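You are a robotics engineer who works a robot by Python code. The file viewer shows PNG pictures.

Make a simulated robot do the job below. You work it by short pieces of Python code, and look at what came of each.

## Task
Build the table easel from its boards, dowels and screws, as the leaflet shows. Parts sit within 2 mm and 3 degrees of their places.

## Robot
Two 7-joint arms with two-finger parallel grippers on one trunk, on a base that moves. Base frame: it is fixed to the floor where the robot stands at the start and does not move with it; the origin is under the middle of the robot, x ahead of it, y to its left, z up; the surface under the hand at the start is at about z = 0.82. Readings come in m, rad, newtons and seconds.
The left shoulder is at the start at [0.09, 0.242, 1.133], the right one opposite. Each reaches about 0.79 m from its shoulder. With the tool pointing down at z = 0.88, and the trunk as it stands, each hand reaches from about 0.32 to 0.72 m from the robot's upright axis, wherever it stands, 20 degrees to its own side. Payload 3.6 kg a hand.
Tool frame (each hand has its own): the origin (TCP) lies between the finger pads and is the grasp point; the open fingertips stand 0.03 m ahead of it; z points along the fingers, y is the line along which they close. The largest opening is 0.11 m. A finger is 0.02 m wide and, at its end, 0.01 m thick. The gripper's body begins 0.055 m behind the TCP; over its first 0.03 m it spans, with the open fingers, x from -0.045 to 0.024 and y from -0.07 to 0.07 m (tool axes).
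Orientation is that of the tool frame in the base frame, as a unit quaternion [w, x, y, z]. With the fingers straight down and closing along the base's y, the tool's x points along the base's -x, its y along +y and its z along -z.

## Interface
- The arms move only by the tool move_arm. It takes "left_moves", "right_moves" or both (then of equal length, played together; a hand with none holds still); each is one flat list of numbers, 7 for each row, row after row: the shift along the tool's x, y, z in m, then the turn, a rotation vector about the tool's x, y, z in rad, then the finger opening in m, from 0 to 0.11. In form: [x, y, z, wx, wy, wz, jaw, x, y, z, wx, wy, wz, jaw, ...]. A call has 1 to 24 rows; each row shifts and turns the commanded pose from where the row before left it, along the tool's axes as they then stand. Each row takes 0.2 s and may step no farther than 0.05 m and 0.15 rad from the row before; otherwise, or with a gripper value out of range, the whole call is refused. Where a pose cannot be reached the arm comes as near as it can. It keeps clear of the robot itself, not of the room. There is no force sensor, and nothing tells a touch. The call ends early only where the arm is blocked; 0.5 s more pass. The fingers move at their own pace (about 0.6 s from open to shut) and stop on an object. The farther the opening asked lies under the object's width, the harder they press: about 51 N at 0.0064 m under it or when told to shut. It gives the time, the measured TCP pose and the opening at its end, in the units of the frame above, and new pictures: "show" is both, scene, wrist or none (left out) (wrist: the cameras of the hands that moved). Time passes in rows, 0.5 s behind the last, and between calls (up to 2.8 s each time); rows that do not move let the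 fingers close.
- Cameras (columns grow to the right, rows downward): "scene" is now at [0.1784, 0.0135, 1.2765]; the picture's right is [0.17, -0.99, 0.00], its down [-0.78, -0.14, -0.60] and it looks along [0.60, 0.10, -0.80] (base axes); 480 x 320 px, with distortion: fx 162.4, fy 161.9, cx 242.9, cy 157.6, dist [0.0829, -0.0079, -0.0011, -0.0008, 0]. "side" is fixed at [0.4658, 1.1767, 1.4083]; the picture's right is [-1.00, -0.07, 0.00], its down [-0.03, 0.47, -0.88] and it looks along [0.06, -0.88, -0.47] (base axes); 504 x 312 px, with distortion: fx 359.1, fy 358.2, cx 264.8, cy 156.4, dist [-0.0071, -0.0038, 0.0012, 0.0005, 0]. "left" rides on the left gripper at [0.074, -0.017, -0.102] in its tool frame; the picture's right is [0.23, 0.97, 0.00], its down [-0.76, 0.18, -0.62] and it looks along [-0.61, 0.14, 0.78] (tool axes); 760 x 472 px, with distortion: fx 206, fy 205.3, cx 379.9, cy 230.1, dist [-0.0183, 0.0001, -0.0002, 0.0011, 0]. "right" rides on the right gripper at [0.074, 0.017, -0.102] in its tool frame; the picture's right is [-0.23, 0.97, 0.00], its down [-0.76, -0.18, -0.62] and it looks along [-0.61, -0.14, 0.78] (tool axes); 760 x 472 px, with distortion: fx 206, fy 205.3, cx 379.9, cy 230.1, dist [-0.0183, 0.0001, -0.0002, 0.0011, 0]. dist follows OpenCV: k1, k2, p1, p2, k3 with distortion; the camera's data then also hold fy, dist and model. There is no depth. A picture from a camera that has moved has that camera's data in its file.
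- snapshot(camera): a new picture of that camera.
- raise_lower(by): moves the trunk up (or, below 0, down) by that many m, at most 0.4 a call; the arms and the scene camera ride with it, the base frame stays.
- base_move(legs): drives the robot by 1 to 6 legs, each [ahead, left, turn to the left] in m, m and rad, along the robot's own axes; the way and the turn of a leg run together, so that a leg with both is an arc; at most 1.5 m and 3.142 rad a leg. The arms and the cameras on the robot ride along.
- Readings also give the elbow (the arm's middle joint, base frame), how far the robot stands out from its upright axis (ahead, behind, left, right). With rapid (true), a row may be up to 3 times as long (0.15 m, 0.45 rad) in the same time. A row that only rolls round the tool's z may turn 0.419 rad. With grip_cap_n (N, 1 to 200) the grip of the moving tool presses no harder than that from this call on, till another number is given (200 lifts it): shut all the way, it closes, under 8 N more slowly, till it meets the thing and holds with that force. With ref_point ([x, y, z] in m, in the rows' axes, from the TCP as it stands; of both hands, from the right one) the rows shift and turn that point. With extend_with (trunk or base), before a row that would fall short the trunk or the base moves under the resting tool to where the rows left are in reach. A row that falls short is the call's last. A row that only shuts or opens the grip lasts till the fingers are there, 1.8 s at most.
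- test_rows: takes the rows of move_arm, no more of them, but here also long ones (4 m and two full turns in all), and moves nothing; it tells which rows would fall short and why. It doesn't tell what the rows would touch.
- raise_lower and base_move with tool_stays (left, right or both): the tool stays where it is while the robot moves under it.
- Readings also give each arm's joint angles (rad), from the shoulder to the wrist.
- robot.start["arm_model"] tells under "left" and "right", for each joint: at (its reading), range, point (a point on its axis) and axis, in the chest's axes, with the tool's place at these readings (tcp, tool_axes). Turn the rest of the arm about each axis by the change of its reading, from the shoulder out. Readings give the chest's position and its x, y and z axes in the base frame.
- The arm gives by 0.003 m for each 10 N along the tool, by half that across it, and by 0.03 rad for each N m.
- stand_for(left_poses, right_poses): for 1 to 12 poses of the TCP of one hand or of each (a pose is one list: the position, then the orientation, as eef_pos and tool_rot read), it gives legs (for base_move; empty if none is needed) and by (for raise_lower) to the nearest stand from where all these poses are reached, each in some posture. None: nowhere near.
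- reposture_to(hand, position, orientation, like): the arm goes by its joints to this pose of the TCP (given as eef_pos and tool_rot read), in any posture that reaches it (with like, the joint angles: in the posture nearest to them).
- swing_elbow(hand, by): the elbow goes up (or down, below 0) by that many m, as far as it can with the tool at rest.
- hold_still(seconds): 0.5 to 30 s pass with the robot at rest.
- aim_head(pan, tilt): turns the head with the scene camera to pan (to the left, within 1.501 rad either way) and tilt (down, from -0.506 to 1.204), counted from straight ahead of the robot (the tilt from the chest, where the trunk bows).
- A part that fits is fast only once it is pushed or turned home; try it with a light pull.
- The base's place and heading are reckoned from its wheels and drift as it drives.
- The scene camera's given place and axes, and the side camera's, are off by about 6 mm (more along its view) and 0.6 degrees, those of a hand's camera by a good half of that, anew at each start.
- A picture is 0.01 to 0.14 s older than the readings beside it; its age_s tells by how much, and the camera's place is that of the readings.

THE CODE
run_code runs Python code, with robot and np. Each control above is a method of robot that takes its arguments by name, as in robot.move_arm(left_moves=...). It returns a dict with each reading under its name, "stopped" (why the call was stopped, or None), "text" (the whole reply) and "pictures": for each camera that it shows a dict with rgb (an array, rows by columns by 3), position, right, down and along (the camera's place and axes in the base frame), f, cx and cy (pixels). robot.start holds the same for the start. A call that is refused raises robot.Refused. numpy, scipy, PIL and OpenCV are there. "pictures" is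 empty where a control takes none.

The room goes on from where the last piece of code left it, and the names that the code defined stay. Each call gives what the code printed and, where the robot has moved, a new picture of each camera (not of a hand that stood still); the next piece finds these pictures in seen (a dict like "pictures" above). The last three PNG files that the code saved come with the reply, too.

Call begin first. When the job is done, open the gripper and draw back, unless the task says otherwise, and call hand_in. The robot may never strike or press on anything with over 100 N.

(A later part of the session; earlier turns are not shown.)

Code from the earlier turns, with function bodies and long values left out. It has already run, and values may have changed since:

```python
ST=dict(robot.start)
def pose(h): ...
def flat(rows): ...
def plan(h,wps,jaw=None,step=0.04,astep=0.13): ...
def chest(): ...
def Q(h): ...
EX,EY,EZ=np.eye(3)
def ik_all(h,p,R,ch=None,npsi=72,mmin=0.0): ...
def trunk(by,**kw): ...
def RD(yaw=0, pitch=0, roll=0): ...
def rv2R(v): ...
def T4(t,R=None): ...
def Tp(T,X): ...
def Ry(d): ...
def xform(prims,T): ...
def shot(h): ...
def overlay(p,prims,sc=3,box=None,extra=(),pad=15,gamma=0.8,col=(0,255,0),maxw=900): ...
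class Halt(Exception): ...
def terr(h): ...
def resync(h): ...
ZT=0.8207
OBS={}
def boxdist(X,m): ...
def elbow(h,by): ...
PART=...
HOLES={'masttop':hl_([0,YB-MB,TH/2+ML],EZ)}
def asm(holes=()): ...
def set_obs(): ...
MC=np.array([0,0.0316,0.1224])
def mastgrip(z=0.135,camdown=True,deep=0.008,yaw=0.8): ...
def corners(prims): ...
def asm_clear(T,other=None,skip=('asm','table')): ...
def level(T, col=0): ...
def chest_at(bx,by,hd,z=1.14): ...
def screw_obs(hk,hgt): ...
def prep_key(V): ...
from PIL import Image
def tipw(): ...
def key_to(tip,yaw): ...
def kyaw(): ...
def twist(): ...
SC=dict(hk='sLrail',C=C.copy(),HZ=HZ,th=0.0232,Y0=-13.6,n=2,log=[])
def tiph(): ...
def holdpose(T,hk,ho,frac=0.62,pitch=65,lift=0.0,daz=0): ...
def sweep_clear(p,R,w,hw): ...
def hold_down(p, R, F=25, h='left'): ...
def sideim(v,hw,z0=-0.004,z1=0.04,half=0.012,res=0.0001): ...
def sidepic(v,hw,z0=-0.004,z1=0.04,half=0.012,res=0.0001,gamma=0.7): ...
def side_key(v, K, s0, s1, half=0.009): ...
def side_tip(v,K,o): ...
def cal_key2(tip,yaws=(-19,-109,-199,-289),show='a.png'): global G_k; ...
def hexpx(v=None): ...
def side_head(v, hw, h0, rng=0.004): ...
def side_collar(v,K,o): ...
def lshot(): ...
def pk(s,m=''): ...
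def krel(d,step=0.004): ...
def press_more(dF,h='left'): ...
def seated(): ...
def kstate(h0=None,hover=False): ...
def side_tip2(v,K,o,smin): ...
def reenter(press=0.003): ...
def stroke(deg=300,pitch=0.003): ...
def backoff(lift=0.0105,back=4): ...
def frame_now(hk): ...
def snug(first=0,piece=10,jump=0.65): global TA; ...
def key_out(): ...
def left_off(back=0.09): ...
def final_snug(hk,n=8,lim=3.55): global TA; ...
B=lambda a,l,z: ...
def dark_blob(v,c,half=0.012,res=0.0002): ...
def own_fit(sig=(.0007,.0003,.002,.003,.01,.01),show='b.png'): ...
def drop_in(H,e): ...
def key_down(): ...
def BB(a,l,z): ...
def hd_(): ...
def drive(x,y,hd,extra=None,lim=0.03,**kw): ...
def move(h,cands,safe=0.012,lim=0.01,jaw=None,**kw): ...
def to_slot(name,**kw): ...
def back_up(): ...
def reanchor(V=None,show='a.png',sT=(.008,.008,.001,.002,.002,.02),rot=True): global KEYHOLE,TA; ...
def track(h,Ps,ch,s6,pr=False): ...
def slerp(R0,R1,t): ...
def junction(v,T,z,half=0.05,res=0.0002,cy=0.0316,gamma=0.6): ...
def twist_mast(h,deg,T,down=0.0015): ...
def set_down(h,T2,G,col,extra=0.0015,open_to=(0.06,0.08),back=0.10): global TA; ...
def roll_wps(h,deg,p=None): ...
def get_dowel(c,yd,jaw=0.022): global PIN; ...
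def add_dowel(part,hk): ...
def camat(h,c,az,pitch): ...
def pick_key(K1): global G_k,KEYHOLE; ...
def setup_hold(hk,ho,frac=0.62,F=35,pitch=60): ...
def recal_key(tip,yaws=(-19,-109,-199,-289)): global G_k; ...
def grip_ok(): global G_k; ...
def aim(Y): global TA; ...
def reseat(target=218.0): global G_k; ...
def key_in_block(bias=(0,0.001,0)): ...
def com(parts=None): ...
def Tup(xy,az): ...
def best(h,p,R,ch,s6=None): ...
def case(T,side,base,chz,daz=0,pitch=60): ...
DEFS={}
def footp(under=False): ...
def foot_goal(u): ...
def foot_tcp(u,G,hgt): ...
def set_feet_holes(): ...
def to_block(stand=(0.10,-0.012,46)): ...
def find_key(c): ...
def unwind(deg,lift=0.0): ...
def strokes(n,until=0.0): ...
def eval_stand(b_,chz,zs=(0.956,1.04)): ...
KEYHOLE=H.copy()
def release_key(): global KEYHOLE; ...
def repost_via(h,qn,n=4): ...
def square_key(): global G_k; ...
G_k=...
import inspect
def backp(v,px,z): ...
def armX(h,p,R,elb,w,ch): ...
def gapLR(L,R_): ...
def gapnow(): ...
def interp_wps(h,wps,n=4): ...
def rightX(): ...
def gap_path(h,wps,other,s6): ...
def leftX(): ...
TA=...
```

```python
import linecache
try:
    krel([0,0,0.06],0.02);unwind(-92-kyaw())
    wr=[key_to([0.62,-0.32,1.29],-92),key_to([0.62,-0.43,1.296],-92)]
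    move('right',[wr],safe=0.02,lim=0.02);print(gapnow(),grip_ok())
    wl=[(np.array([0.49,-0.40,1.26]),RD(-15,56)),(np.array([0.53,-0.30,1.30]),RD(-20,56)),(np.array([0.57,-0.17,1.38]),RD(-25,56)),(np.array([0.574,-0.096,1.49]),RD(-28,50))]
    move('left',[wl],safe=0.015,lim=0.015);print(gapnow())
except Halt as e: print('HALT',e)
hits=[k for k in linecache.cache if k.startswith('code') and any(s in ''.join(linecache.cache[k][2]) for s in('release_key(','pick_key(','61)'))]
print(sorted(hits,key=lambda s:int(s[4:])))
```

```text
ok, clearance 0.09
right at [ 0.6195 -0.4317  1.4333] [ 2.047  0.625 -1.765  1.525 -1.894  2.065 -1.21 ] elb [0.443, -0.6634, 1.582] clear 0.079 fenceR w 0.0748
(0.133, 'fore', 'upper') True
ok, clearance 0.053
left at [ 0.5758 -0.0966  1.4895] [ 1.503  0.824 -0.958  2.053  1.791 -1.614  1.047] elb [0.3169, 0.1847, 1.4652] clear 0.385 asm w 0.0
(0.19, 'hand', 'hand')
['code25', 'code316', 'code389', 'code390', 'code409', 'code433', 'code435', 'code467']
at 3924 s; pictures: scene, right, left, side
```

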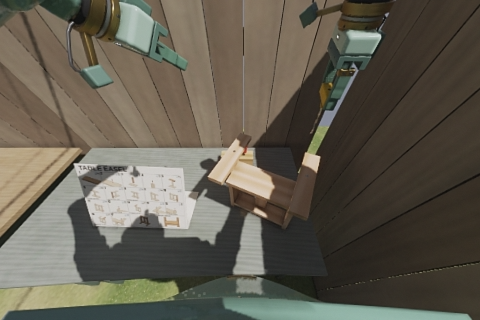

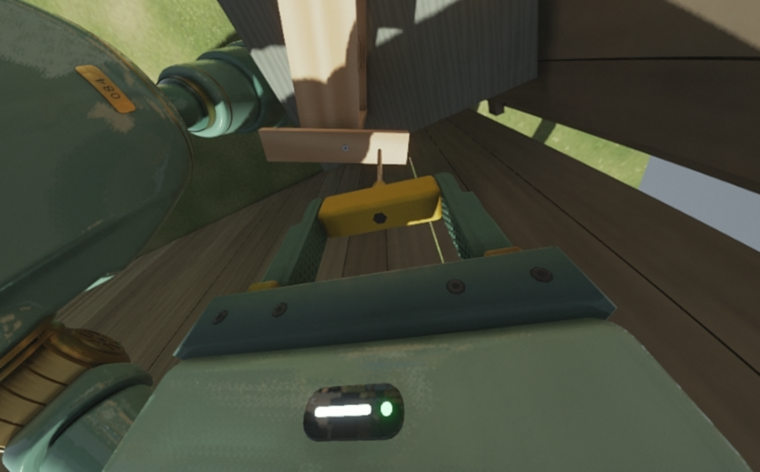

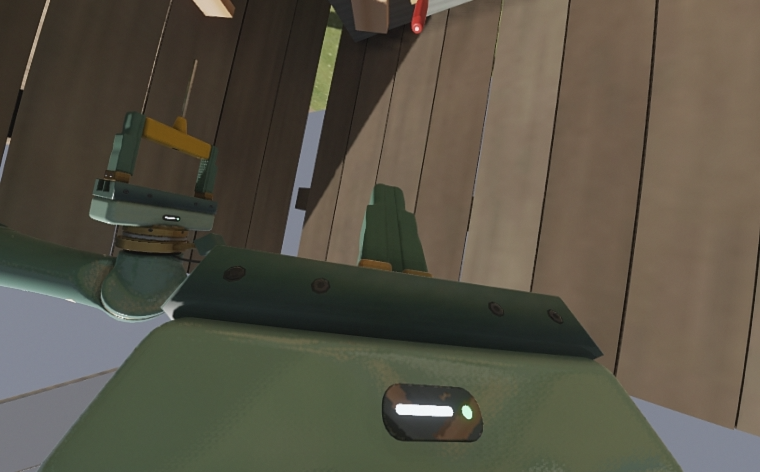

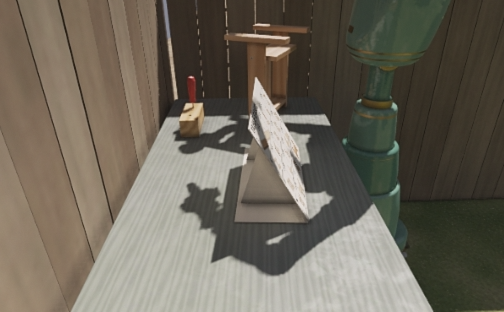

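```python
try:
    trunk(1.515-ST['chest position'][2]);resync('left');resync('right');print(tipw(),Q('right'),ST['right_elbow'])
    drive(0.04,-0.13,8,extra=tipw()[None]);drive(0.05,0.0,60,extra=tipw()[None]);print(grip_ok());drive(0.085,0.12,61,extra=tipw()[None]);print(grip_ok(),tipw(),kyaw(),Q('right'),pose('left')[0],G_k[2,3])
except Halt as e: print('HALT',e)
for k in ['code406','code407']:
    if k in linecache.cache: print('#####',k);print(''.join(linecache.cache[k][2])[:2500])
for n in ['key_in_block','drop_in','key_down','dark_blob']: print(DEFS[n][-1][1])
```

```text
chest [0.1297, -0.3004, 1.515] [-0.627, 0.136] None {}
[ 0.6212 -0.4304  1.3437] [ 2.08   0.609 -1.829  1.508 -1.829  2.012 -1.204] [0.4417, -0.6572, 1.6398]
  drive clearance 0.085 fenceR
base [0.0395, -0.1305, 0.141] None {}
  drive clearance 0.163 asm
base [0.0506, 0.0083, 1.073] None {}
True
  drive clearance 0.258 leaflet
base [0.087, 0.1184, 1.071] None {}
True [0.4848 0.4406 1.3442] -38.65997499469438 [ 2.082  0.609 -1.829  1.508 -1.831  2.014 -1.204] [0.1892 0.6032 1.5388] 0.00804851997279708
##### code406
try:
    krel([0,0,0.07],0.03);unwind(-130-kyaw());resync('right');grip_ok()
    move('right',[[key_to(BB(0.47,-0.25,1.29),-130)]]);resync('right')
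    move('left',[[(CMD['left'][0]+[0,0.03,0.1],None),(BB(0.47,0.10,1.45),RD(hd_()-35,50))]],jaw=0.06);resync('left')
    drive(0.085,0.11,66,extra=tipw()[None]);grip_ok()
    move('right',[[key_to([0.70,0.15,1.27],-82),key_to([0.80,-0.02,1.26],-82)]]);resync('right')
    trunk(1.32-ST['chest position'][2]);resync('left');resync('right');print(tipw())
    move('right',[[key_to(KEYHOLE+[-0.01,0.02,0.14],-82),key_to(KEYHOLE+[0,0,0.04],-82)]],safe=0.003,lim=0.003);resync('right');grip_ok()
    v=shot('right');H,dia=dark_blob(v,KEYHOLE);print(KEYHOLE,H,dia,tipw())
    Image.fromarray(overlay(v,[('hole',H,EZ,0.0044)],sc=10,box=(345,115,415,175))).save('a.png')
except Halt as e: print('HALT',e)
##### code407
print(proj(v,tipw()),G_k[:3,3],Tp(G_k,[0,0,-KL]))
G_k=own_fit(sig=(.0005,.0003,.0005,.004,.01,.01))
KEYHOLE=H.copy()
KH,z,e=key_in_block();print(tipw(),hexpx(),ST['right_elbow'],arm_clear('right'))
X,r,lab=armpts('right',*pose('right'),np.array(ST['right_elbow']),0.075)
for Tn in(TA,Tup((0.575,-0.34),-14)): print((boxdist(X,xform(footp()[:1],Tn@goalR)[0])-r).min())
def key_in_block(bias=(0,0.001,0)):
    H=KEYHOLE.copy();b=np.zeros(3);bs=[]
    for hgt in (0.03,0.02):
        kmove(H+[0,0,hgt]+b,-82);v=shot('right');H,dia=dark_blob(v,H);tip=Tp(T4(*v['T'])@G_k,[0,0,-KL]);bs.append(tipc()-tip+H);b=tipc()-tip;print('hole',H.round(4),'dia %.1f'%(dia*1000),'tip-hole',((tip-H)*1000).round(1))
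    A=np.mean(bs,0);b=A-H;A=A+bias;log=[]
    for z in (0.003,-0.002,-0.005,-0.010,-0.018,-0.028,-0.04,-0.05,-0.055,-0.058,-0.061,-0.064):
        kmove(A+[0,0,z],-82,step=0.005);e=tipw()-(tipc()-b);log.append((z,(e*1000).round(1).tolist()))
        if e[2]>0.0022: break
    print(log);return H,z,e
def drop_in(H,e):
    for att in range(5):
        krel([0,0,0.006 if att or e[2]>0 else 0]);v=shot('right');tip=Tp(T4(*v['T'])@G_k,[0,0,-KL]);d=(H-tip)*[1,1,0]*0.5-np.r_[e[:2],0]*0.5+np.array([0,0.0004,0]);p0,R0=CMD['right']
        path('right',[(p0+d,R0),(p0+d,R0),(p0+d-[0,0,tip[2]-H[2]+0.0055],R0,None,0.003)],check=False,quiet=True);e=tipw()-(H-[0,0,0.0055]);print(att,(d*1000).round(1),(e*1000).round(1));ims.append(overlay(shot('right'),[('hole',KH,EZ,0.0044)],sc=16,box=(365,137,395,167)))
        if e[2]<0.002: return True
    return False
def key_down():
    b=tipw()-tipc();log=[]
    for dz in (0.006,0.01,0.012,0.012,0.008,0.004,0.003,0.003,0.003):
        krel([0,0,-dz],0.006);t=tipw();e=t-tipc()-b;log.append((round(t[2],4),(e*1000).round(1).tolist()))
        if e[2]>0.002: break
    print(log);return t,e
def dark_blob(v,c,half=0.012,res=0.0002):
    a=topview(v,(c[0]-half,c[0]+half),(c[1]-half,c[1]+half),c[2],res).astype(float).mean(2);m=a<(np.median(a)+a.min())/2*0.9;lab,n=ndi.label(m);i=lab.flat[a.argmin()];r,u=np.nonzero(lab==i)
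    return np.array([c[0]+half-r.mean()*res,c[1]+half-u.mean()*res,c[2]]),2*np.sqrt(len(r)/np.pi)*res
at 3934 s; pictures: scene, right, left, side
```

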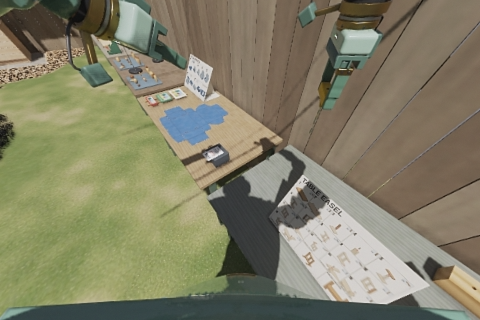

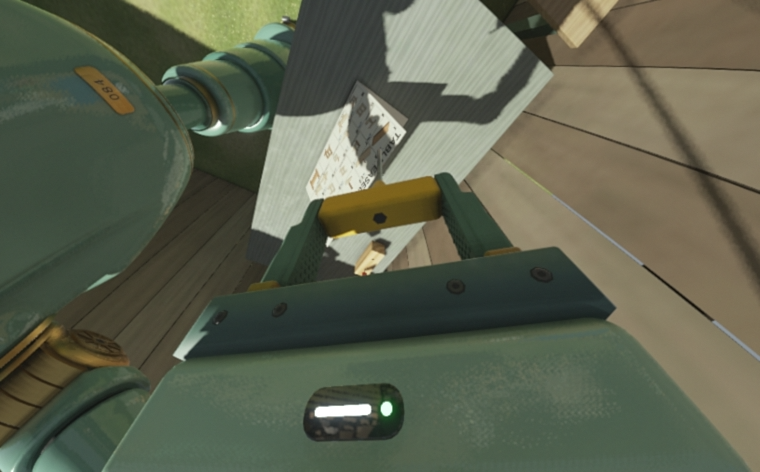

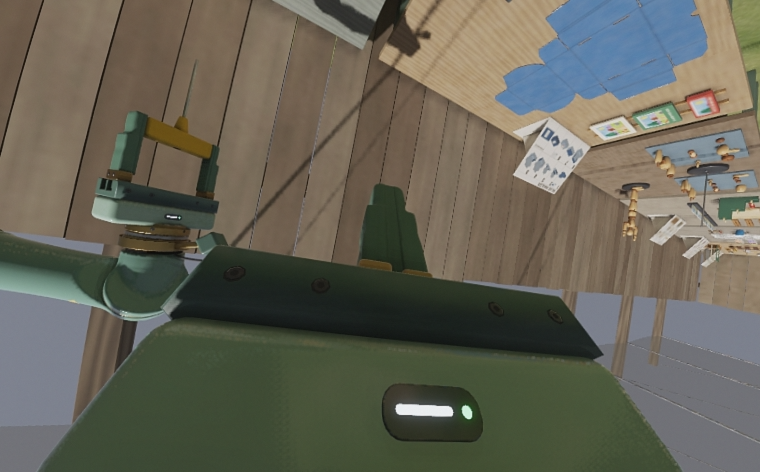

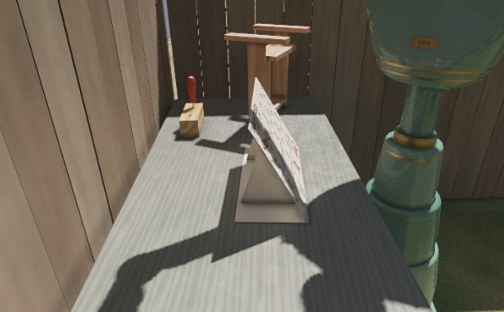

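```python
try:
    move('right',[[(np.array([0.58,0.36,1.38]),RD(-42,0)),(np.array([0.72,0.2,1.33]),RD(-55,0)),(np.array([0.80,0.05,1.30]),RD(-70,0)),(np.array([0.84,-0.04,1.30]),RD(-82,0))]]);resync('right')
    print(grip_ok(),tipw(),KEYHOLE)
    V=[shot('right')];prep_key(V);v=V[0]
    Image.fromarray(overlay(v,xform(asm(),TA)+[('hole',KEYHOLE,EZ,0.0044)],sc=2,box=(130,0,630,300))).save('a.png')
except Halt as e: print('HALT',e)
```

```text
ok, clearance 0.155
right at [ 0.8423 -0.0426  1.2968] [ 1.958  1.761 -1.913  1.148 -2.267  1.913 -1.857] elb [0.5715, -0.1479, 1.4904] clear 0.181 fenceB w 0.0748
True [ 0.8432 -0.0417  1.1604] [ 0.8663 -0.111   0.8878]
at 3941 s; pictures: scene, right, side, a.png
```

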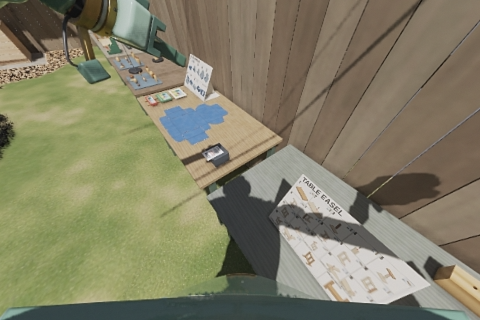

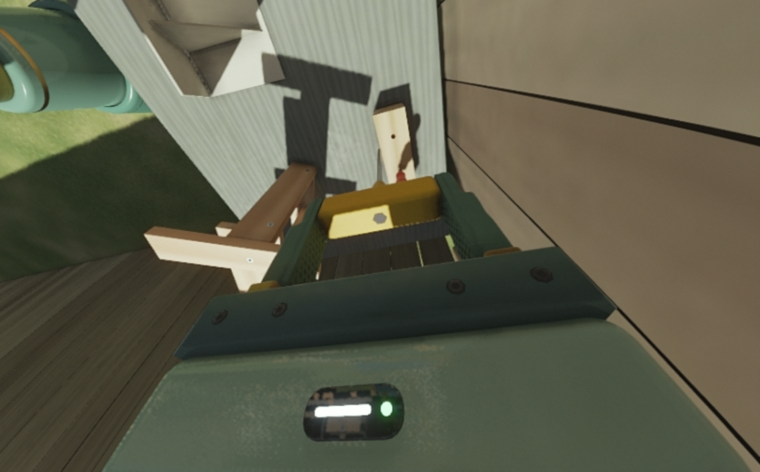

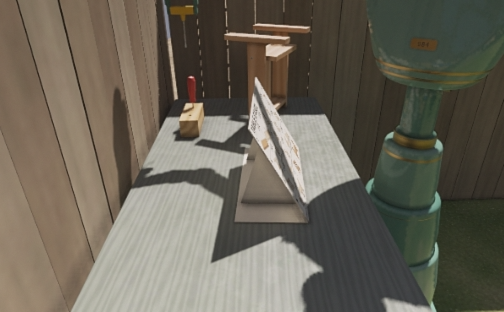

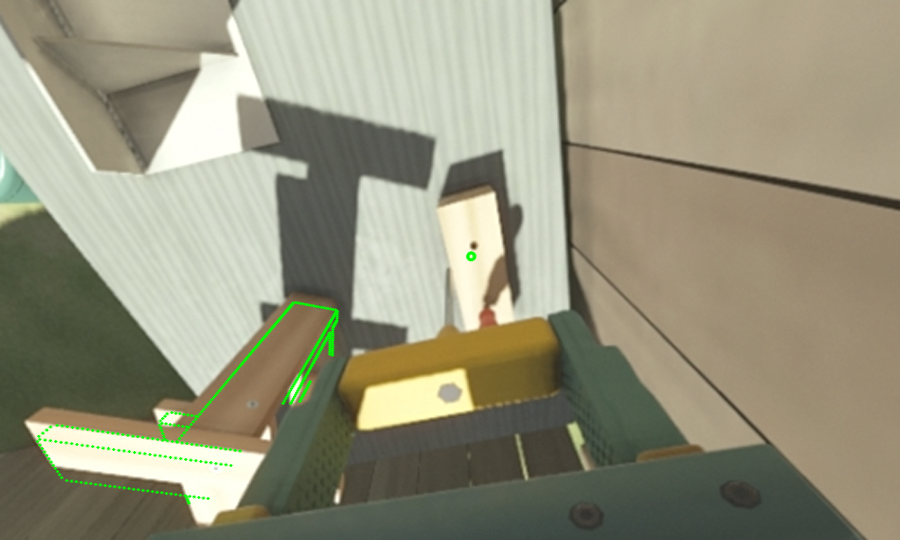

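```python
try:
    H,dia=dark_blob(v,KEYHOLE+[0.002,0.013,0]);print(H,dia)
    D=T4((H-KEYHOLE)*[1,1,0])
    for k in OBS: OBS[k]=xform(OBS[k],D)
    TA=D@TA;KEYHOLE=H.copy();set_obs()
    V=[shot('right')];prep_key(V);reanchor(V,sT=(.004,.004,.001,.002,.002,.01));print(KEYHOLE);KEYHOLE=H.copy()
    print(DEFS['eval_stand'][-1][1])
    bx,by,bh=ST['robot x, y, heading'];q0=np.array(Q('right'))
    for chz in(1.315,1.33,1.35):
        ch=chest_at(bx,by,np.degrees(bh),chz);q=q0
        for z in(0.12,0.04,-0.064):
            p,R=key_to(KEYHOLE+[0,0,z],-82);o=[x for x in ik_all('right',p,R,ch,npsi=72) if x[1][5]>0]
            if not o: print(chz,z,'none');continue
            b=min(o,key=lambda x:np.linalg.norm(x[1]-q)-0.8*min(x[0],0.5));q=b[1];A=armX('right',p,R,b[2],0.075,ch)
            print(chz,z,'m %.2f'%b[0],q.round(1),b[2].round(3),'asm %.3f'%(np.min([boxdist(A[0],m) for m in OBS['asm'] if m[0]=='box'],0)-A[1]).min())
except Halt as e: print('HALT',e)
```

```text
[ 0.8703 -0.0983  0.8878] 0.007817640190446718
 fit: pts [(318, 362)] med px 0.18
  frame [0.8 4.3 0. ] [-0.21  0.07  0.22] sd [0.4 0.3 0.4]
  shift [ 0.7  4.1 -0. ] turn 0.22
[ 0.8703 -0.0932  0.8878]
Traceback (most recent call last):
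  File "code471", line 7, in <module>
    print(DEFS['eval_stand'][-1][1])
          ~~~~^^^^^^^^^^^^^^
KeyError: 'eval_stand'
at 3941 s; pictures: a.png
```

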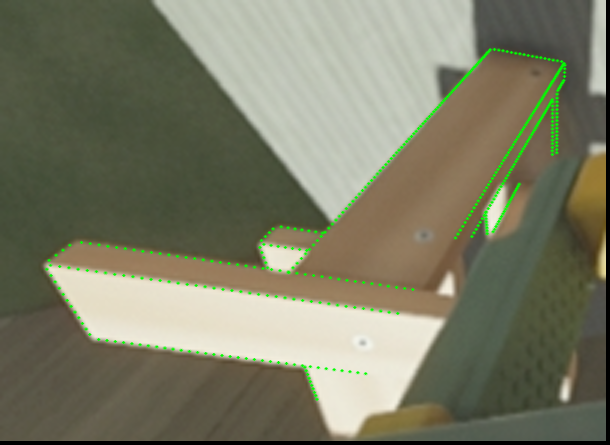

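```python
bx,by,bh=ST['robot x, y, heading'];q0=np.array(Q('right'))
for chz in(1.315,1.33,1.35):
    ch=chest_at(bx,by,np.degrees(bh),chz);q=q0
    for z in(0.12,0.04,-0.064):
        p,R=key_to(KEYHOLE+[0,0,z],-82);o=[x for x in ik_all('right',p,R,ch,npsi=72) if x[1][5]>0]
        if not o: print(chz,z,'none');continue
        b=min(o,key=lambda x:np.linalg.norm(x[1]-q)-0.8*min(x[0],0.5));q=b[1];A=armX('right',p,R,b[2],0.075,ch)
        cls=[(np.min([boxdist(armX('right',p,R,x[2],0.075,ch)[0],m) for m in OBS['asm'] if m[0]=='box'],0)-A[1]).min() for x in o if np.abs(x[1]-q).max()<0.6]
        print(chz,z,'m %.2f'%b[0],q.round(1),b[2].round(3),'asm %.3f'%(np.min([boxdist(A[0],m) for m in OBS['asm'] if m[0]=='box'],0)-A[1]).min(),'range %.3f..%.3f'%(min(cls),max(cls)))
```

```text
1.315 0.12 m 0.44 [ 1.9  1.7 -1.7  0.9 -2.4  2.1 -2.2] [ 0.584 -0.13   1.307] asm 0.068 range 0.053..0.073
1.315 0.04 m 0.50 [ 2.   1.7 -2.1  0.8 -2.   1.7 -2. ] [ 0.585 -0.126  1.296] asm 0.057 range 0.033..0.071
1.315 -0.064 m 0.45 [ 1.2  1.4 -2.1  0.6 -1.   1.2 -2.1] [ 0.61  -0.068  1.273] asm 0.053 range 0.048..0.058
1.33 0.12 m 0.55 [ 1.8  1.7 -1.7  0.9 -2.3  2.  -2.1] [ 0.583 -0.131  1.322] asm 0.073 range 0.067..0.073
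1.33 0.04 m 0.58 [ 1.7  1.7 -2.   0.8 -1.8  1.6 -2. ] [ 0.589 -0.121  1.318] asm 0.071 range 0.065..0.071
1.33 -0.064 m 0.41 [ 0.9  1.4 -1.9  0.4 -1.   1.3 -2.1] [ 0.608 -0.059  1.266] asm 0.057 range 0.051..0.063
1.35 0.12 m 0.66 [ 1.8  1.7 -1.8  0.8 -2.2  1.9 -2.1] [ 0.583 -0.132  1.34 ] asm 0.073 range 0.073..0.073
1.35 0.04 m 0.71 [ 1.3  1.6 -1.8  0.7 -1.6  1.5 -2. ] [ 0.593 -0.111  1.338] asm 0.071 range 0.071..0.071
1.35 -0.064 none
at 3941 s; pictures: none, as the robot has not moved
```

```python
def asmclear(h='right'):
    A=armX(h,*pose(h),np.array(ST[h+'_elbow']),ST[h+'_width'],chest());return round(float((np.min([boxdist(A[0],m) for m in OBS['asm'] if m[0]=='box'],0)-A[1]).min()),3)
try:
    trunk(-0.10);resync('left');resync('right');print(asmclear(),tipw())
    trunk(1.325-ST['chest position'][2]);resync('left');resync('right');print(asmclear(),tipw(),Q('right'),ST['right_elbow'])
    move('right',[[key_to(KEYHOLE+[-0.005,0.02,0.075],-82),key_to(KEYHOLE+[0,0,0.04],-82)]],safe=0.003,lim=0.003);resync('right');print(grip_ok(),asmclear())
    v=shot('right');H,dia=dark_blob(v,KEYHOLE);print(KEYHOLE,H,dia,tipw())
    Image.fromarray(overlay(v,[('hole',H,EZ,0.0044)],sc=10,box=(345,115,415,175))).save('a.png')
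except Halt as e: print('HALT',e)
```

```text
chest [0.0902, 0.1266, 1.4111] [-0.523, 0.24] None {}
0.121 [ 0.841  -0.0422  1.065 ]
chest [0.0962, 0.1368, 1.3263] [-0.437, 0.326] None {}
0.093 [ 0.8402 -0.0432  0.9793] [ 0.335  1.922 -0.956  1.204 -1.351  1.342 -1.735] [0.5783, -0.1128, 1.4121]
ok, clearance 0.065
right at [ 0.8692 -0.0973  1.0632] [ 0.305  1.724 -0.998  0.84  -1.309  1.375 -1.997] elb [0.5943, -0.0997, 1.3532] clear 0.095 asm w 0.0748
True 0.07
[ 0.8703 -0.0983  0.8878] [ 0.8698 -0.0988  0.8878] 0.009041127074209137 [ 0.8694 -0.0968  0.927 ]
at 3946 s; pictures: scene, right, left, side, a.png
```

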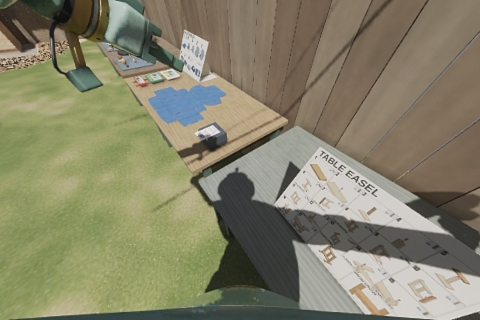

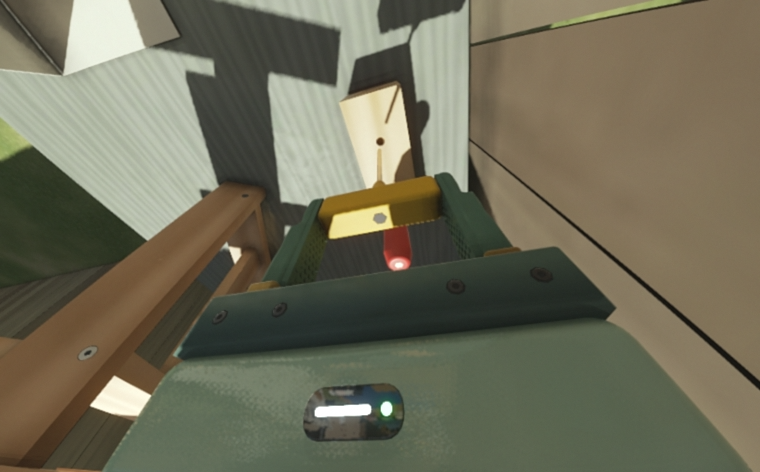

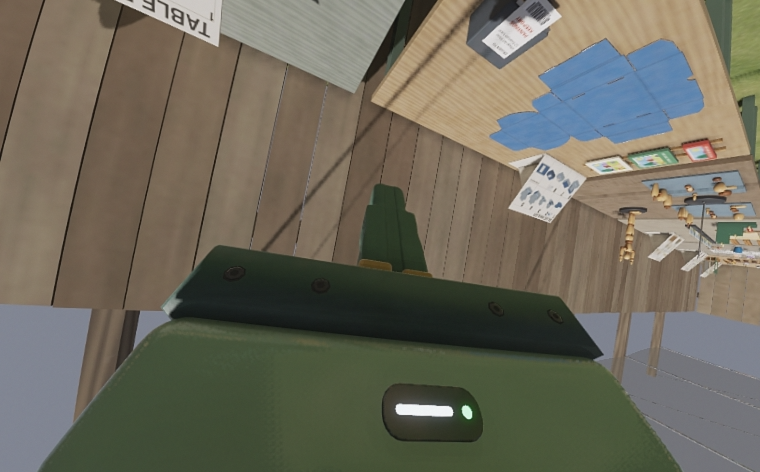

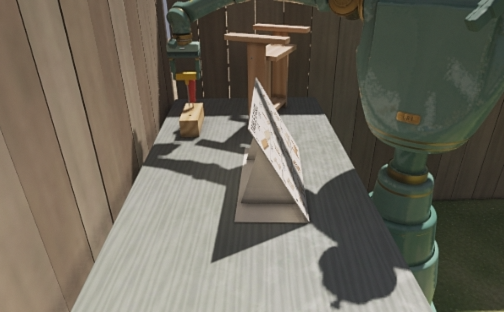

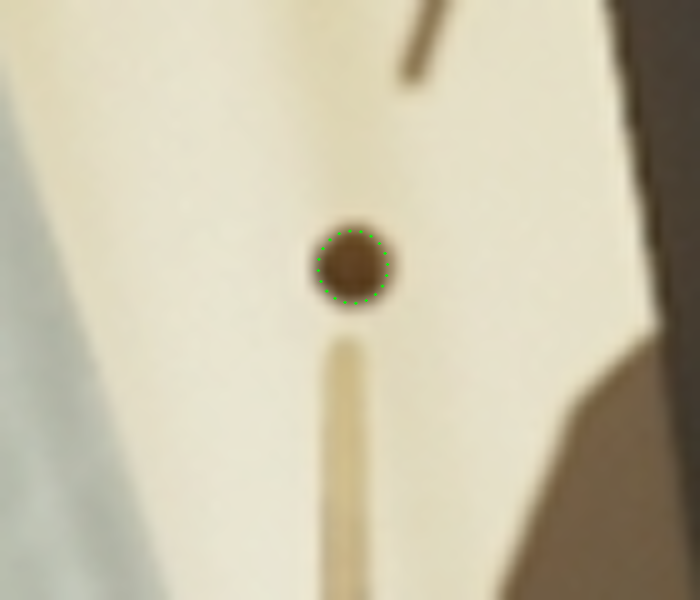

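```python
try:
    KEYHOLE=H.copy()
    KH,z,e=key_in_block();print(z,e,tipw(),hexpx(),ST['right_elbow'],asmclear(),Q('right'))
except Halt as e_: print('HALT',e_)
```

```text
hole [ 0.8694 -0.0987  0.8878] dia 8.9 tip-hole [ 0.   0.2 30.7]
hole [ 0.87   -0.0987  0.8878] dia 9.1 tip-hole [ 0.7 -0.4 18.9]
[(0.003, [0.2, 0.2, 0.2]), (-0.002, [0.1, -0.7, -0.1]), (-0.005, [-0.4, -0.8, -0.5]), (-0.01, [1.0, -0.6, 0.2]), (-0.018, [0.5, 0.3, -2.5]), (-0.028, [0.2, 0.3, -0.8]), (-0.04, [-0.7, -1.2, 0.7]), (-0.05, [-0.7, -0.5, -0.5]), (-0.055, [0.7, -0.1, 0.2]), (-0.058, [-0.4, -0.6, -0.4]), (-0.061, [-0.3, -0.9, 0.2]), (-0.064, [0.6, -0.4, 2.3])]
-0.064 [ 0.0006 -0.0004  0.0023] [ 0.8706 -0.0981  0.8261] [379.4211 217.9825] [0.604, -0.0722, 1.2594] 0.048 [ 0.367  1.412 -0.962  0.515 -1.443  1.342 -2.086]
at 3956 s; pictures: scene, right, side
```

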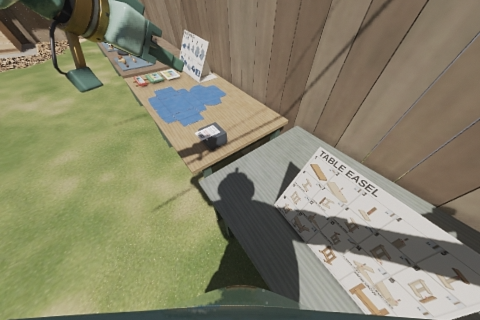

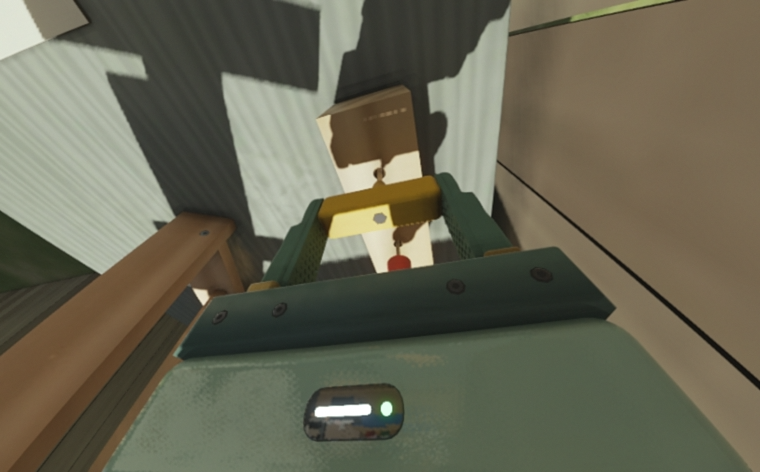

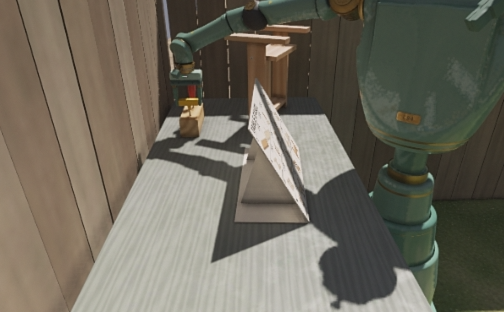

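```python
try:
    release_key();v=shot('right');Image.fromarray(np.asarray(v['rgb'])[60:260,280:480]).resize((600,600)).save('a.png');print(asmclear(),Q('right'))
    trunk(0.19);resync('left');resync('right');print(Q('right'),pose('right')[0],ST['right_elbow'])
    wr=[(np.array([0.80,0.05,1.28]),RD(-70,0)),(np.array([0.72,0.2,1.31]),RD(-55,0)),(BB(0.47,-0.2,1.36),RD(hd_()-60,0))]
    print(robot.test_rows(right_moves=flat(plan('right',wr)))['text'][:300])
except Halt as e_: print('HALT',e_)
```

```text
0.071 [ 0.274  1.761 -0.953  0.846 -1.318  1.415 -2.009]
chest [0.0878, 0.1228, 1.5112] [-0.627, 0.136] None {}
[-0.002  1.744 -0.721  0.798 -1.319  1.44  -2.012] [ 0.8702 -0.0983  1.2715] [0.5941, -0.1045, 1.5458]
every row is in reach
at 3963 s; pictures: scene, right, left, side, a.png
```

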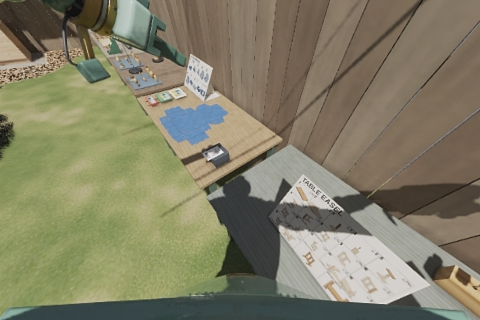

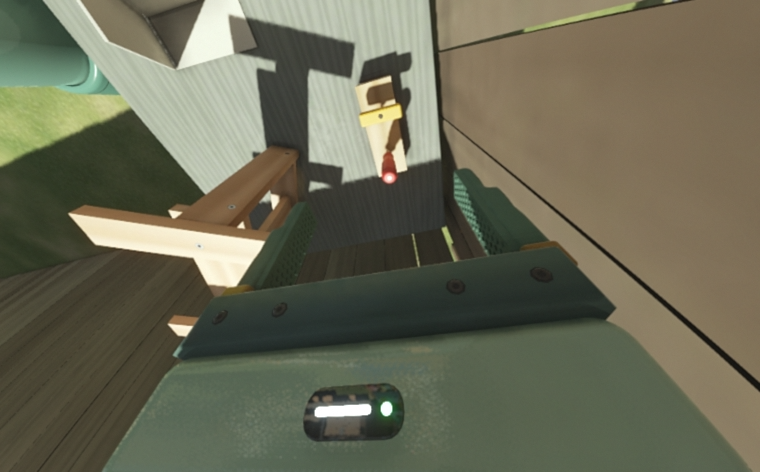

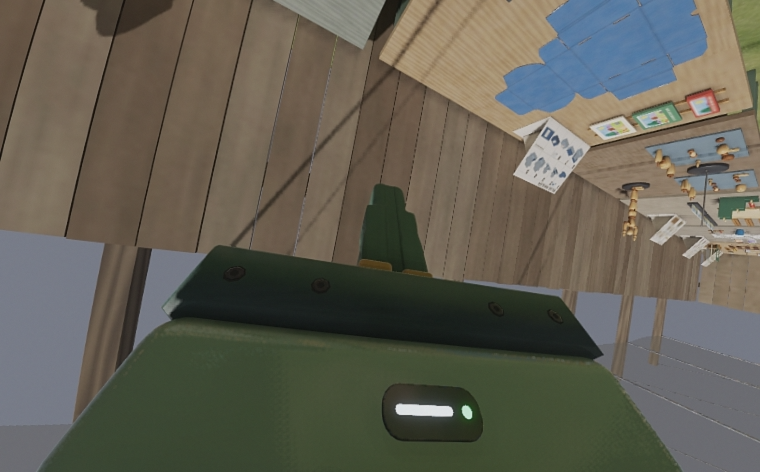

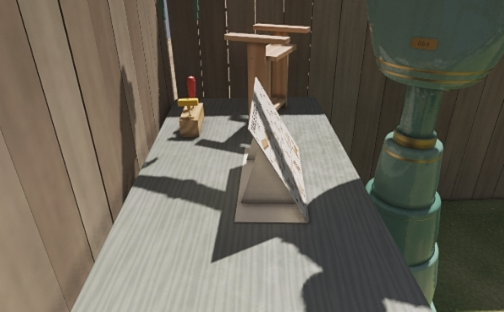

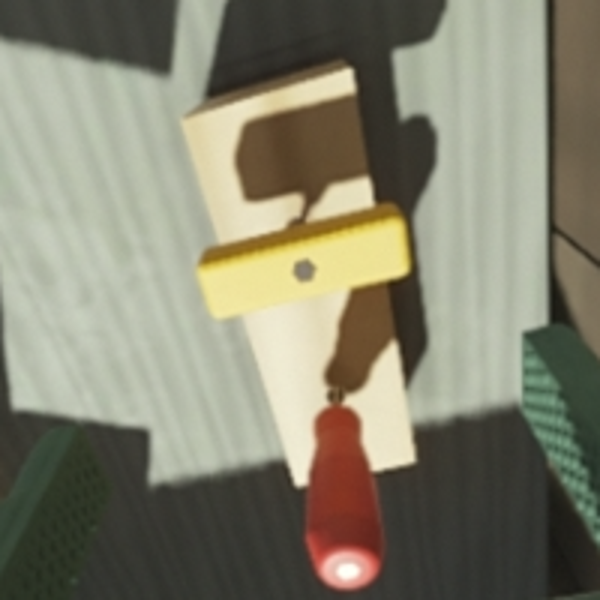

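```python
try:
    elbow('right',-0.045);resync('right');print(Q('right'),ST['right_elbow'],asmclear())
except Halt as e_: print('HALT',e_)
```

```text
elbow [0.5868, -0.1261, 1.5063] [ 1.086  1.669 -1.379  0.808 -1.836  1.667 -2.019] None {} (array([-0.3, -0.2, -0.3]), array([0.  , 0.  , 0.01]))
[ 1.086  1.669 -1.379  0.808 -1.836  1.667 -2.019] [0.5868, -0.1261, 1.5063] 0.117
at 3966 s; pictures: scene, side
```

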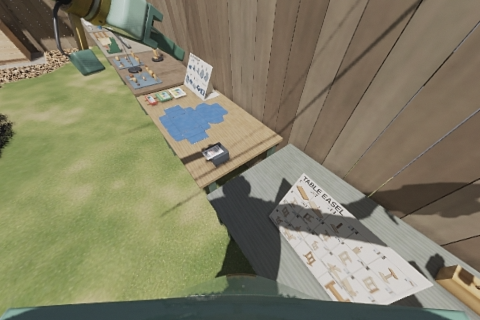

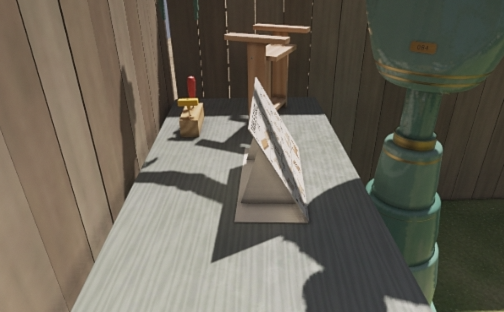

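```python
try:
    elbow('right',-0.012);resync('right')
    move('right',[wr[:2]]);resync('right')
    move('right',[wr[2:]]);resync('right');print(Q('right'),Q('left'))
except Halt as e_: print('HALT',e_)
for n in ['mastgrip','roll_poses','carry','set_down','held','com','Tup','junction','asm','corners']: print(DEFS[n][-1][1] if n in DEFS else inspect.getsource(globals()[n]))
```

```text
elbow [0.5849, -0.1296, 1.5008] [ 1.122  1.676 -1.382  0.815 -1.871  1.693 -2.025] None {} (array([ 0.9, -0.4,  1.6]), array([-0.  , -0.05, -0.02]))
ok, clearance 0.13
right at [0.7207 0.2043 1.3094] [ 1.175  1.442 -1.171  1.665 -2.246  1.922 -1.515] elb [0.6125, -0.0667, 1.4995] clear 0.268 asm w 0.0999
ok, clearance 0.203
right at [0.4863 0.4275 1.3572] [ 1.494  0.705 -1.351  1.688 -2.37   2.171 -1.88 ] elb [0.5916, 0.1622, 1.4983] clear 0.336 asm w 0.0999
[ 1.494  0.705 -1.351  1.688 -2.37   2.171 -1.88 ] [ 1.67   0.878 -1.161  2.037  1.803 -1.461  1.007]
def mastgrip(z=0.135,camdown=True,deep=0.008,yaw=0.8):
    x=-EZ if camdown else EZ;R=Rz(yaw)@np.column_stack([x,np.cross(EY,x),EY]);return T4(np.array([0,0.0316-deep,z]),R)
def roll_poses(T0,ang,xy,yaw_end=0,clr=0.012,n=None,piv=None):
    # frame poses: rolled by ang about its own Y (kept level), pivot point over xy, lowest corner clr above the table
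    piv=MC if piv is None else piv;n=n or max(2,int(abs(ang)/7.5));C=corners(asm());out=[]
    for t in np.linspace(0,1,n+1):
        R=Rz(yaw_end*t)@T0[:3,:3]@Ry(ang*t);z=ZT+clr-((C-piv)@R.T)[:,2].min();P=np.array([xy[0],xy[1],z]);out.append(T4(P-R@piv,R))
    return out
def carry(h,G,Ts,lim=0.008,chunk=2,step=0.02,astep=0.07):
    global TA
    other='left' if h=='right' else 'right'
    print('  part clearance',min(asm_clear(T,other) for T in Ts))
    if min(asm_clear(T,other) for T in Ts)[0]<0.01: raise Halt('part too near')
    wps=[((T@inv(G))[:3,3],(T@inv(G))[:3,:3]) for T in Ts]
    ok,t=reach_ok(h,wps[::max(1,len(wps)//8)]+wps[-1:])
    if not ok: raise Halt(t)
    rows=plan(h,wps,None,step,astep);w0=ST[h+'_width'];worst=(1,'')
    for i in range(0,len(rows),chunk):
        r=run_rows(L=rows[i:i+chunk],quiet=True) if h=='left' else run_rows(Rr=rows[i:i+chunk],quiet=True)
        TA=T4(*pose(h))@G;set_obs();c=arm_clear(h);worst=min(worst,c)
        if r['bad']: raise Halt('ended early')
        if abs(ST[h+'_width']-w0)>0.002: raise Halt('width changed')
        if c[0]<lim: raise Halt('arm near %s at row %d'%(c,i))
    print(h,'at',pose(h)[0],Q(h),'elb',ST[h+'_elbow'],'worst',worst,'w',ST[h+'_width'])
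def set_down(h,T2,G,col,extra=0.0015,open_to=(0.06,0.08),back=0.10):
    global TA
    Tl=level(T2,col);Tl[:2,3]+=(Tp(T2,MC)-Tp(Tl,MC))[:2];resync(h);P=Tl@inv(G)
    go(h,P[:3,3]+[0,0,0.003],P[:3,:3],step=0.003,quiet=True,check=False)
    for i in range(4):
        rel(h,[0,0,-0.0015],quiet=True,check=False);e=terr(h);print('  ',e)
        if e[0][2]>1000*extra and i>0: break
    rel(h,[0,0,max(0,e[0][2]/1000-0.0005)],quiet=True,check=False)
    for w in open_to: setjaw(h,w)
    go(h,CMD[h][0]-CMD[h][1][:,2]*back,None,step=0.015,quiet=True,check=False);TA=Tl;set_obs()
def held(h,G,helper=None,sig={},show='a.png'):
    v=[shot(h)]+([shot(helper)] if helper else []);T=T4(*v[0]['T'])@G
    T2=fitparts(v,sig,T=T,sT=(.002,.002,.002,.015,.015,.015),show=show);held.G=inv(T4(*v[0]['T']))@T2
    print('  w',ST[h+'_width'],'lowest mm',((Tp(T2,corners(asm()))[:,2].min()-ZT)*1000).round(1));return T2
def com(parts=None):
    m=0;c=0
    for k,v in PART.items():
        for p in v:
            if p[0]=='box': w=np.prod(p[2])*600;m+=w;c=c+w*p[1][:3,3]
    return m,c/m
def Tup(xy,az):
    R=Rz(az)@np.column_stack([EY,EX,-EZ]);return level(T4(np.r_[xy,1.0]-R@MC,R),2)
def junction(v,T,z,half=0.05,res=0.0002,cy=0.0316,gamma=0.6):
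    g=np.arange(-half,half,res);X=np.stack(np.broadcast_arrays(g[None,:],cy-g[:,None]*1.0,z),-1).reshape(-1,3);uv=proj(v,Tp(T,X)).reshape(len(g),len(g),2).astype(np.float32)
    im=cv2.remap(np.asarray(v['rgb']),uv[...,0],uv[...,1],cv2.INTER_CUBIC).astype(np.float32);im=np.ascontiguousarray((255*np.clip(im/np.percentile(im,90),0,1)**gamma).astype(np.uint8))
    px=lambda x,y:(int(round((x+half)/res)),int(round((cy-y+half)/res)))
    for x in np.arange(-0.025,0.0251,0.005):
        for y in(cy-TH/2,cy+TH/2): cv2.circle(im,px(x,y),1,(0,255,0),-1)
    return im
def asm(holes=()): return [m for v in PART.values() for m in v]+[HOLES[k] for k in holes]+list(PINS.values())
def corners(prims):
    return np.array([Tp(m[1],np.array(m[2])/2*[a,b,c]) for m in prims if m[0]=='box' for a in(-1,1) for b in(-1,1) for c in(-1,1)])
at 3975 s; pictures: scene, right, side
```

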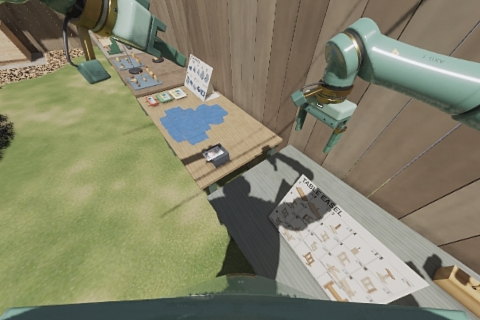

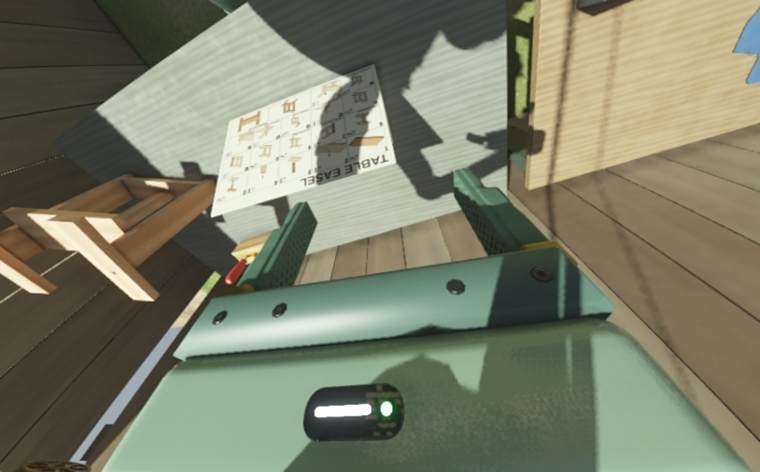

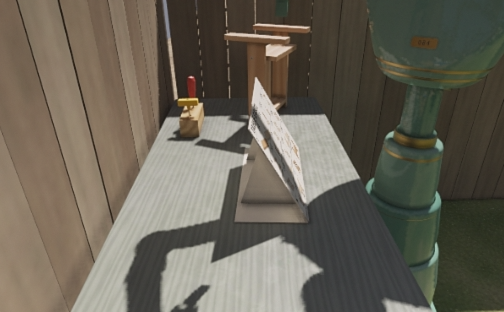

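```python
m_,c_=com();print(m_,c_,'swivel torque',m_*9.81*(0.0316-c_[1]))
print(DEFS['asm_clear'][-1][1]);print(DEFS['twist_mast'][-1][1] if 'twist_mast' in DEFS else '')
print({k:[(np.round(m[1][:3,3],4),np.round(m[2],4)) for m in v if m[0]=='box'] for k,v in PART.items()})
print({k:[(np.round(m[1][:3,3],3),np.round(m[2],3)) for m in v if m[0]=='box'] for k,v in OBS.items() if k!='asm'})
print(Tp(TA,MC),np.degrees(np.arctan2(TA[1,1],TA[0,1])))
hits=[k for k in linecache.cache if k.startswith('code') and 'mastgrip(' in ''.join(linecache.cache[k][2])];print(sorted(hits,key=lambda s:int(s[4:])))
```

```text
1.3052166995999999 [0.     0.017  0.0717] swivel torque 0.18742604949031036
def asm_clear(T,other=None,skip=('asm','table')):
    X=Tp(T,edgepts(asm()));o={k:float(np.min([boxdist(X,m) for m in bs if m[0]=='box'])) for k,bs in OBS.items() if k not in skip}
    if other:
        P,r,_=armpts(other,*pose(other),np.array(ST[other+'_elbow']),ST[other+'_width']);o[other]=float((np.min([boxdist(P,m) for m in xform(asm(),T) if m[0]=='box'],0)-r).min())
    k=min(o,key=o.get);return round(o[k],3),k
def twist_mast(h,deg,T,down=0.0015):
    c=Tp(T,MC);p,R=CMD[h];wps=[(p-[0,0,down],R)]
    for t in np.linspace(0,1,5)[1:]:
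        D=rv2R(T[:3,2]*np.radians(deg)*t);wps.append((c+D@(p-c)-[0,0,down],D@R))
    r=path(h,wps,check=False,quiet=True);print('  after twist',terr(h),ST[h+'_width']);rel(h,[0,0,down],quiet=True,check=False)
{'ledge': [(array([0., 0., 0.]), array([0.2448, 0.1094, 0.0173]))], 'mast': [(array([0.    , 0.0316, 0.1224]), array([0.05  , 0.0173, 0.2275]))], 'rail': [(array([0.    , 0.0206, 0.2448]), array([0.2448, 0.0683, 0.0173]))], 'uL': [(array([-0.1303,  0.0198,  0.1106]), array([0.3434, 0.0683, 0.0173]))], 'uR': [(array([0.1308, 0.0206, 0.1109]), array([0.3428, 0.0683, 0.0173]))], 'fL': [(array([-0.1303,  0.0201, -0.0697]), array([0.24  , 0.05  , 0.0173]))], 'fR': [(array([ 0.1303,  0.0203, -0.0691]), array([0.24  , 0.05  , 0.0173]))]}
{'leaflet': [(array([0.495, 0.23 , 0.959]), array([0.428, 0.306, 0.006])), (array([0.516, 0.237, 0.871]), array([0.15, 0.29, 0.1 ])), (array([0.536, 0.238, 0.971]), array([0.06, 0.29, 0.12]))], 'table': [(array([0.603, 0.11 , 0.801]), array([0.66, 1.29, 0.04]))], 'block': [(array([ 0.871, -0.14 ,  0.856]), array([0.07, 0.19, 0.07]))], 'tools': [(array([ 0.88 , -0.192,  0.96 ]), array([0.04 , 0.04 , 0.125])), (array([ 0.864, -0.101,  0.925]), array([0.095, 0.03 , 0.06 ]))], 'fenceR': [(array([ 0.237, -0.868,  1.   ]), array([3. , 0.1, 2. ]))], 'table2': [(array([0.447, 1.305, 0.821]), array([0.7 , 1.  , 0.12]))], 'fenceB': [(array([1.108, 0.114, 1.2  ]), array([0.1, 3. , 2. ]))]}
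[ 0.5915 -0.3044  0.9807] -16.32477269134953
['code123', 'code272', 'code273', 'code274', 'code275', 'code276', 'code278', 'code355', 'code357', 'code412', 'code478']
at 3975 s; pictures: none, as the robot has not moved
```

```python
def pitchT(T,phi):
    y=T[:3,1]*[1,1,0];ax=np.cross(EZ,y/np.linalg.norm(y));return rv2R(ax*np.radians(phi))
def place(R,xy,clr):
    C=corners(asm());z=ZT+clr-((C-MC)@R.T)[:,2].min();return T4(np.array([xy[0],xy[1],z])-R@MC,R)
def turn_plan(T0,phi,sg,xy0,xym,xy1,clr=0.014,na=4,nb=12):
    Rl=level(T0,2)[:3,:3];xy0,xym,xy1=map(np.array,(xy0,xym,xy1))
    A=[place(pitchT(T0,phi*t)@Rl,xy0+t*(xym-xy0),clr) for t in np.linspace(0,1,na+1)[1:]]
    B=[place(pitchT(T0,phi)@Rl@Ry(sg*180*t),xym,clr) for t in np.linspace(0,1,nb+1)[1:]]
    C=[place(pitchT(T0,phi*(1-t))@Rl@Ry(sg*180),xym+t*(xy1-xym),clr) for t in np.linspace(0,1,na+1)[1:]]
    return A,B,C
def sim_turn(Ts,Gm,ch,pre=None,pr=False):
    q=None;mm=9;cm=9;co=9;Qs=[]
    Ps=([(pre,None)] if pre is not None else [])+[(T@Gm,T) for T in Ts]
    for P,T in Ps:
        p,R=P[:3,3],P[:3,:3];o=[x for x in ik_all('left',p,R,ch,npsi=36) if x[1][5]<0]
        if not o: return None
        b=max(o,key=lambda x:min(x[0],0.6)+0.1*x[1][6]) if q is None else min(o,key=lambda x:np.linalg.norm(x[1]-q)-0.8*min(x[0],0.5))
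        if q is not None and np.abs(b[1]-q).max()>1.2: return 'jump'
        q=b[1];mm=min(mm,b[0]);Qs.append(q);X,r,lab=armX('left',p,R,b[2],0.05,ch);k=np.array([l!='hand' for l in lab])
        c1=min((np.min([boxdist(X,m) for m in bs if m[0]=='box'],0)-r).min() for kk,bs in OBS.items() if kk not in('asm','sR','sL'));co=min(co,c1)
        c2=(np.min([boxdist(X[k],m) for m in xform(asm(),T) if m[0]=='box'],0)-r[k]).min() if T is not None else 9;cm=min(cm,c2)
        if pr: print(p.round(3),'m %.2f'%b[0],q.round(1),b[2].round(2),'own %.3f room %.3f'%(c2,c1),asm_clear(T) if T is not None else '')
    return 'm %.2f own %.3f room %.3f min|q6| %.2f'%(mm,cm,co,np.abs(np.array(Qs)[:,5]).min()),Qs[0].round(1),Qs[-1].round(1)
Gm=mastgrip(z=0.085,camdown=False,yaw=0);xy0=Tp(TA,MC)[:2];P0=TA@Gm;pre=P0@T4([0,0,-0.135])
import time;t0=time.time()
for phi in(40,55):
  A,B,C=turn_plan(TA,phi,1,xy0,(0.58,-0.32),(0.58,-0.31),na=3,nb=6);print(phi,min(asm_clear(T) for T in A+B+C))
  for st in((0.005,-0.20,-14),(0.02,-0.24,-14),(0.04,-0.26,-10)):
    for chz in(1.26,1.33):
      print(phi,st,chz,sim_turn([TA]+A+B+C,Gm,chest_at(*st,chz),pre))
print(time.time()-t0)
```

```text
40 (0.051, 'tools')
40 (0.005, -0.2, -14) 1.26 ('m 0.42 own 0.075 room 0.091 min|q6| 1.32', array([ 1. ,  0.4, -1.8,  2. , -0. , -2.1,  2.4]), array([ 1.4,  0.2, -2.1,  1.5,  0.3, -1.8, -0.4]))
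40 (0.005, -0.2, -14) 1.33 ('m 0.40 own 0.075 room 0.091 min|q6| 1.23', array([ 0.7,  0.4, -1.6,  1.7, -0.4, -1.7,  2.3]), array([ 1.2,  0.1, -2.2,  1.2,  0.1, -1.6, -0.4]))
40 (0.02, -0.24, -14) 1.26 ('m 0.36 own 0.075 room 0.091 min|q6| 1.36', array([ 1.1,  0.5, -2. ,  2.1,  0.1, -2.3,  2.6]), array([ 1.5,  0.3, -2.2,  1.7,  0.3, -1.9, -0.3]))
40 (0.02, -0.24, -14) 1.33 ('m 0.40 own 0.075 room 0.091 min|q6| 1.33', array([ 0.7,  0.5, -1.6,  1.9, -0.4, -1.8,  2.3]), array([ 1.1,  0.3, -2.1,  1.4, -0.1, -1.7, -0.4]))
40 (0.04, -0.26, -10) 1.26 ('m 0.34 own 0.075 room 0.091 min|q6| 1.39', array([ 1.1,  0.5, -2. ,  2.2,  0. , -2.2,  2.6]), array([ 1.4,  0.3, -2.2,  1.8,  0.2, -1.9, -0.3]))
40 (0.04, -0.26, -10) 1.33 ('m 0.42 own 0.075 room 0.091 min|q6| 1.35', array([ 0.6,  0.5, -1.6,  1.9, -0.5, -1.7,  2.3]), array([ 1.1,  0.2, -2.1,  1.4, -0.1, -1.7, -0.5]))
55 (0.031, 'tools')
55 (0.005, -0.2, -14) 1.26 ('m 0.50 own 0.075 room 0.091 min|q6| 1.30', array([ 1. ,  0.4, -1.8,  2. , -0. , -2.1,  2.4]), array([ 1.3,  0.2, -2. ,  1.5,  0.1, -1.8, -0.5]))
55 (0.005, -0.2, -14) 1.33 ('m 0.42 own 0.075 room 0.091 min|q6| 1.16', array([ 0.7,  0.4, -1.6,  1.7, -0.4, -1.7,  2.3]), array([ 1.1,  0.1, -2. ,  1.2, -0.1, -1.6, -0.5]))
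55 (0.02, -0.24, -14) 1.26 ('m 0.36 own 0.075 room 0.091 min|q6| 1.31', array([ 1.1,  0.5, -2. ,  2.1,  0.1, -2.3,  2.6]), array([ 1.3,  0.3, -2.1,  1.7,  0.1, -1.9, -0.5]))
55 (0.02, -0.24, -14) 1.33 ('m 0.51 own 0.075 room 0.091 min|q6| 1.24', array([ 0.7,  0.5, -1.6,  1.9, -0.4, -1.8,  2.3]), array([ 1.1,  0.3, -2.1,  1.4, -0.1, -1.7, -0.4]))
55 (0.04, -0.26, -10) 1.26 ('m 0.34 own 0.075 room 0.091 min|q6| 1.22', array([ 1.1,  0.5, -2. ,  2.2,  0. , -2.2,  2.6]), array([ 1.3,  0.3, -2.1,  1.8,  0.1, -1.8, -0.5]))
55 (0.04, -0.26, -10) 1.33 ('m 0.51 own 0.075 room 0.091 min|q6| 1.27', array([ 0.6,  0.5, -1.6,  1.9, -0.5, -1.7,  2.3]), array([ 1.1,  0.2, -2.1,  1.4, -0.1, -1.7, -0.5]))
0.8289718627929688
at 3975 s; pictures: none, as the robot has not moved
```

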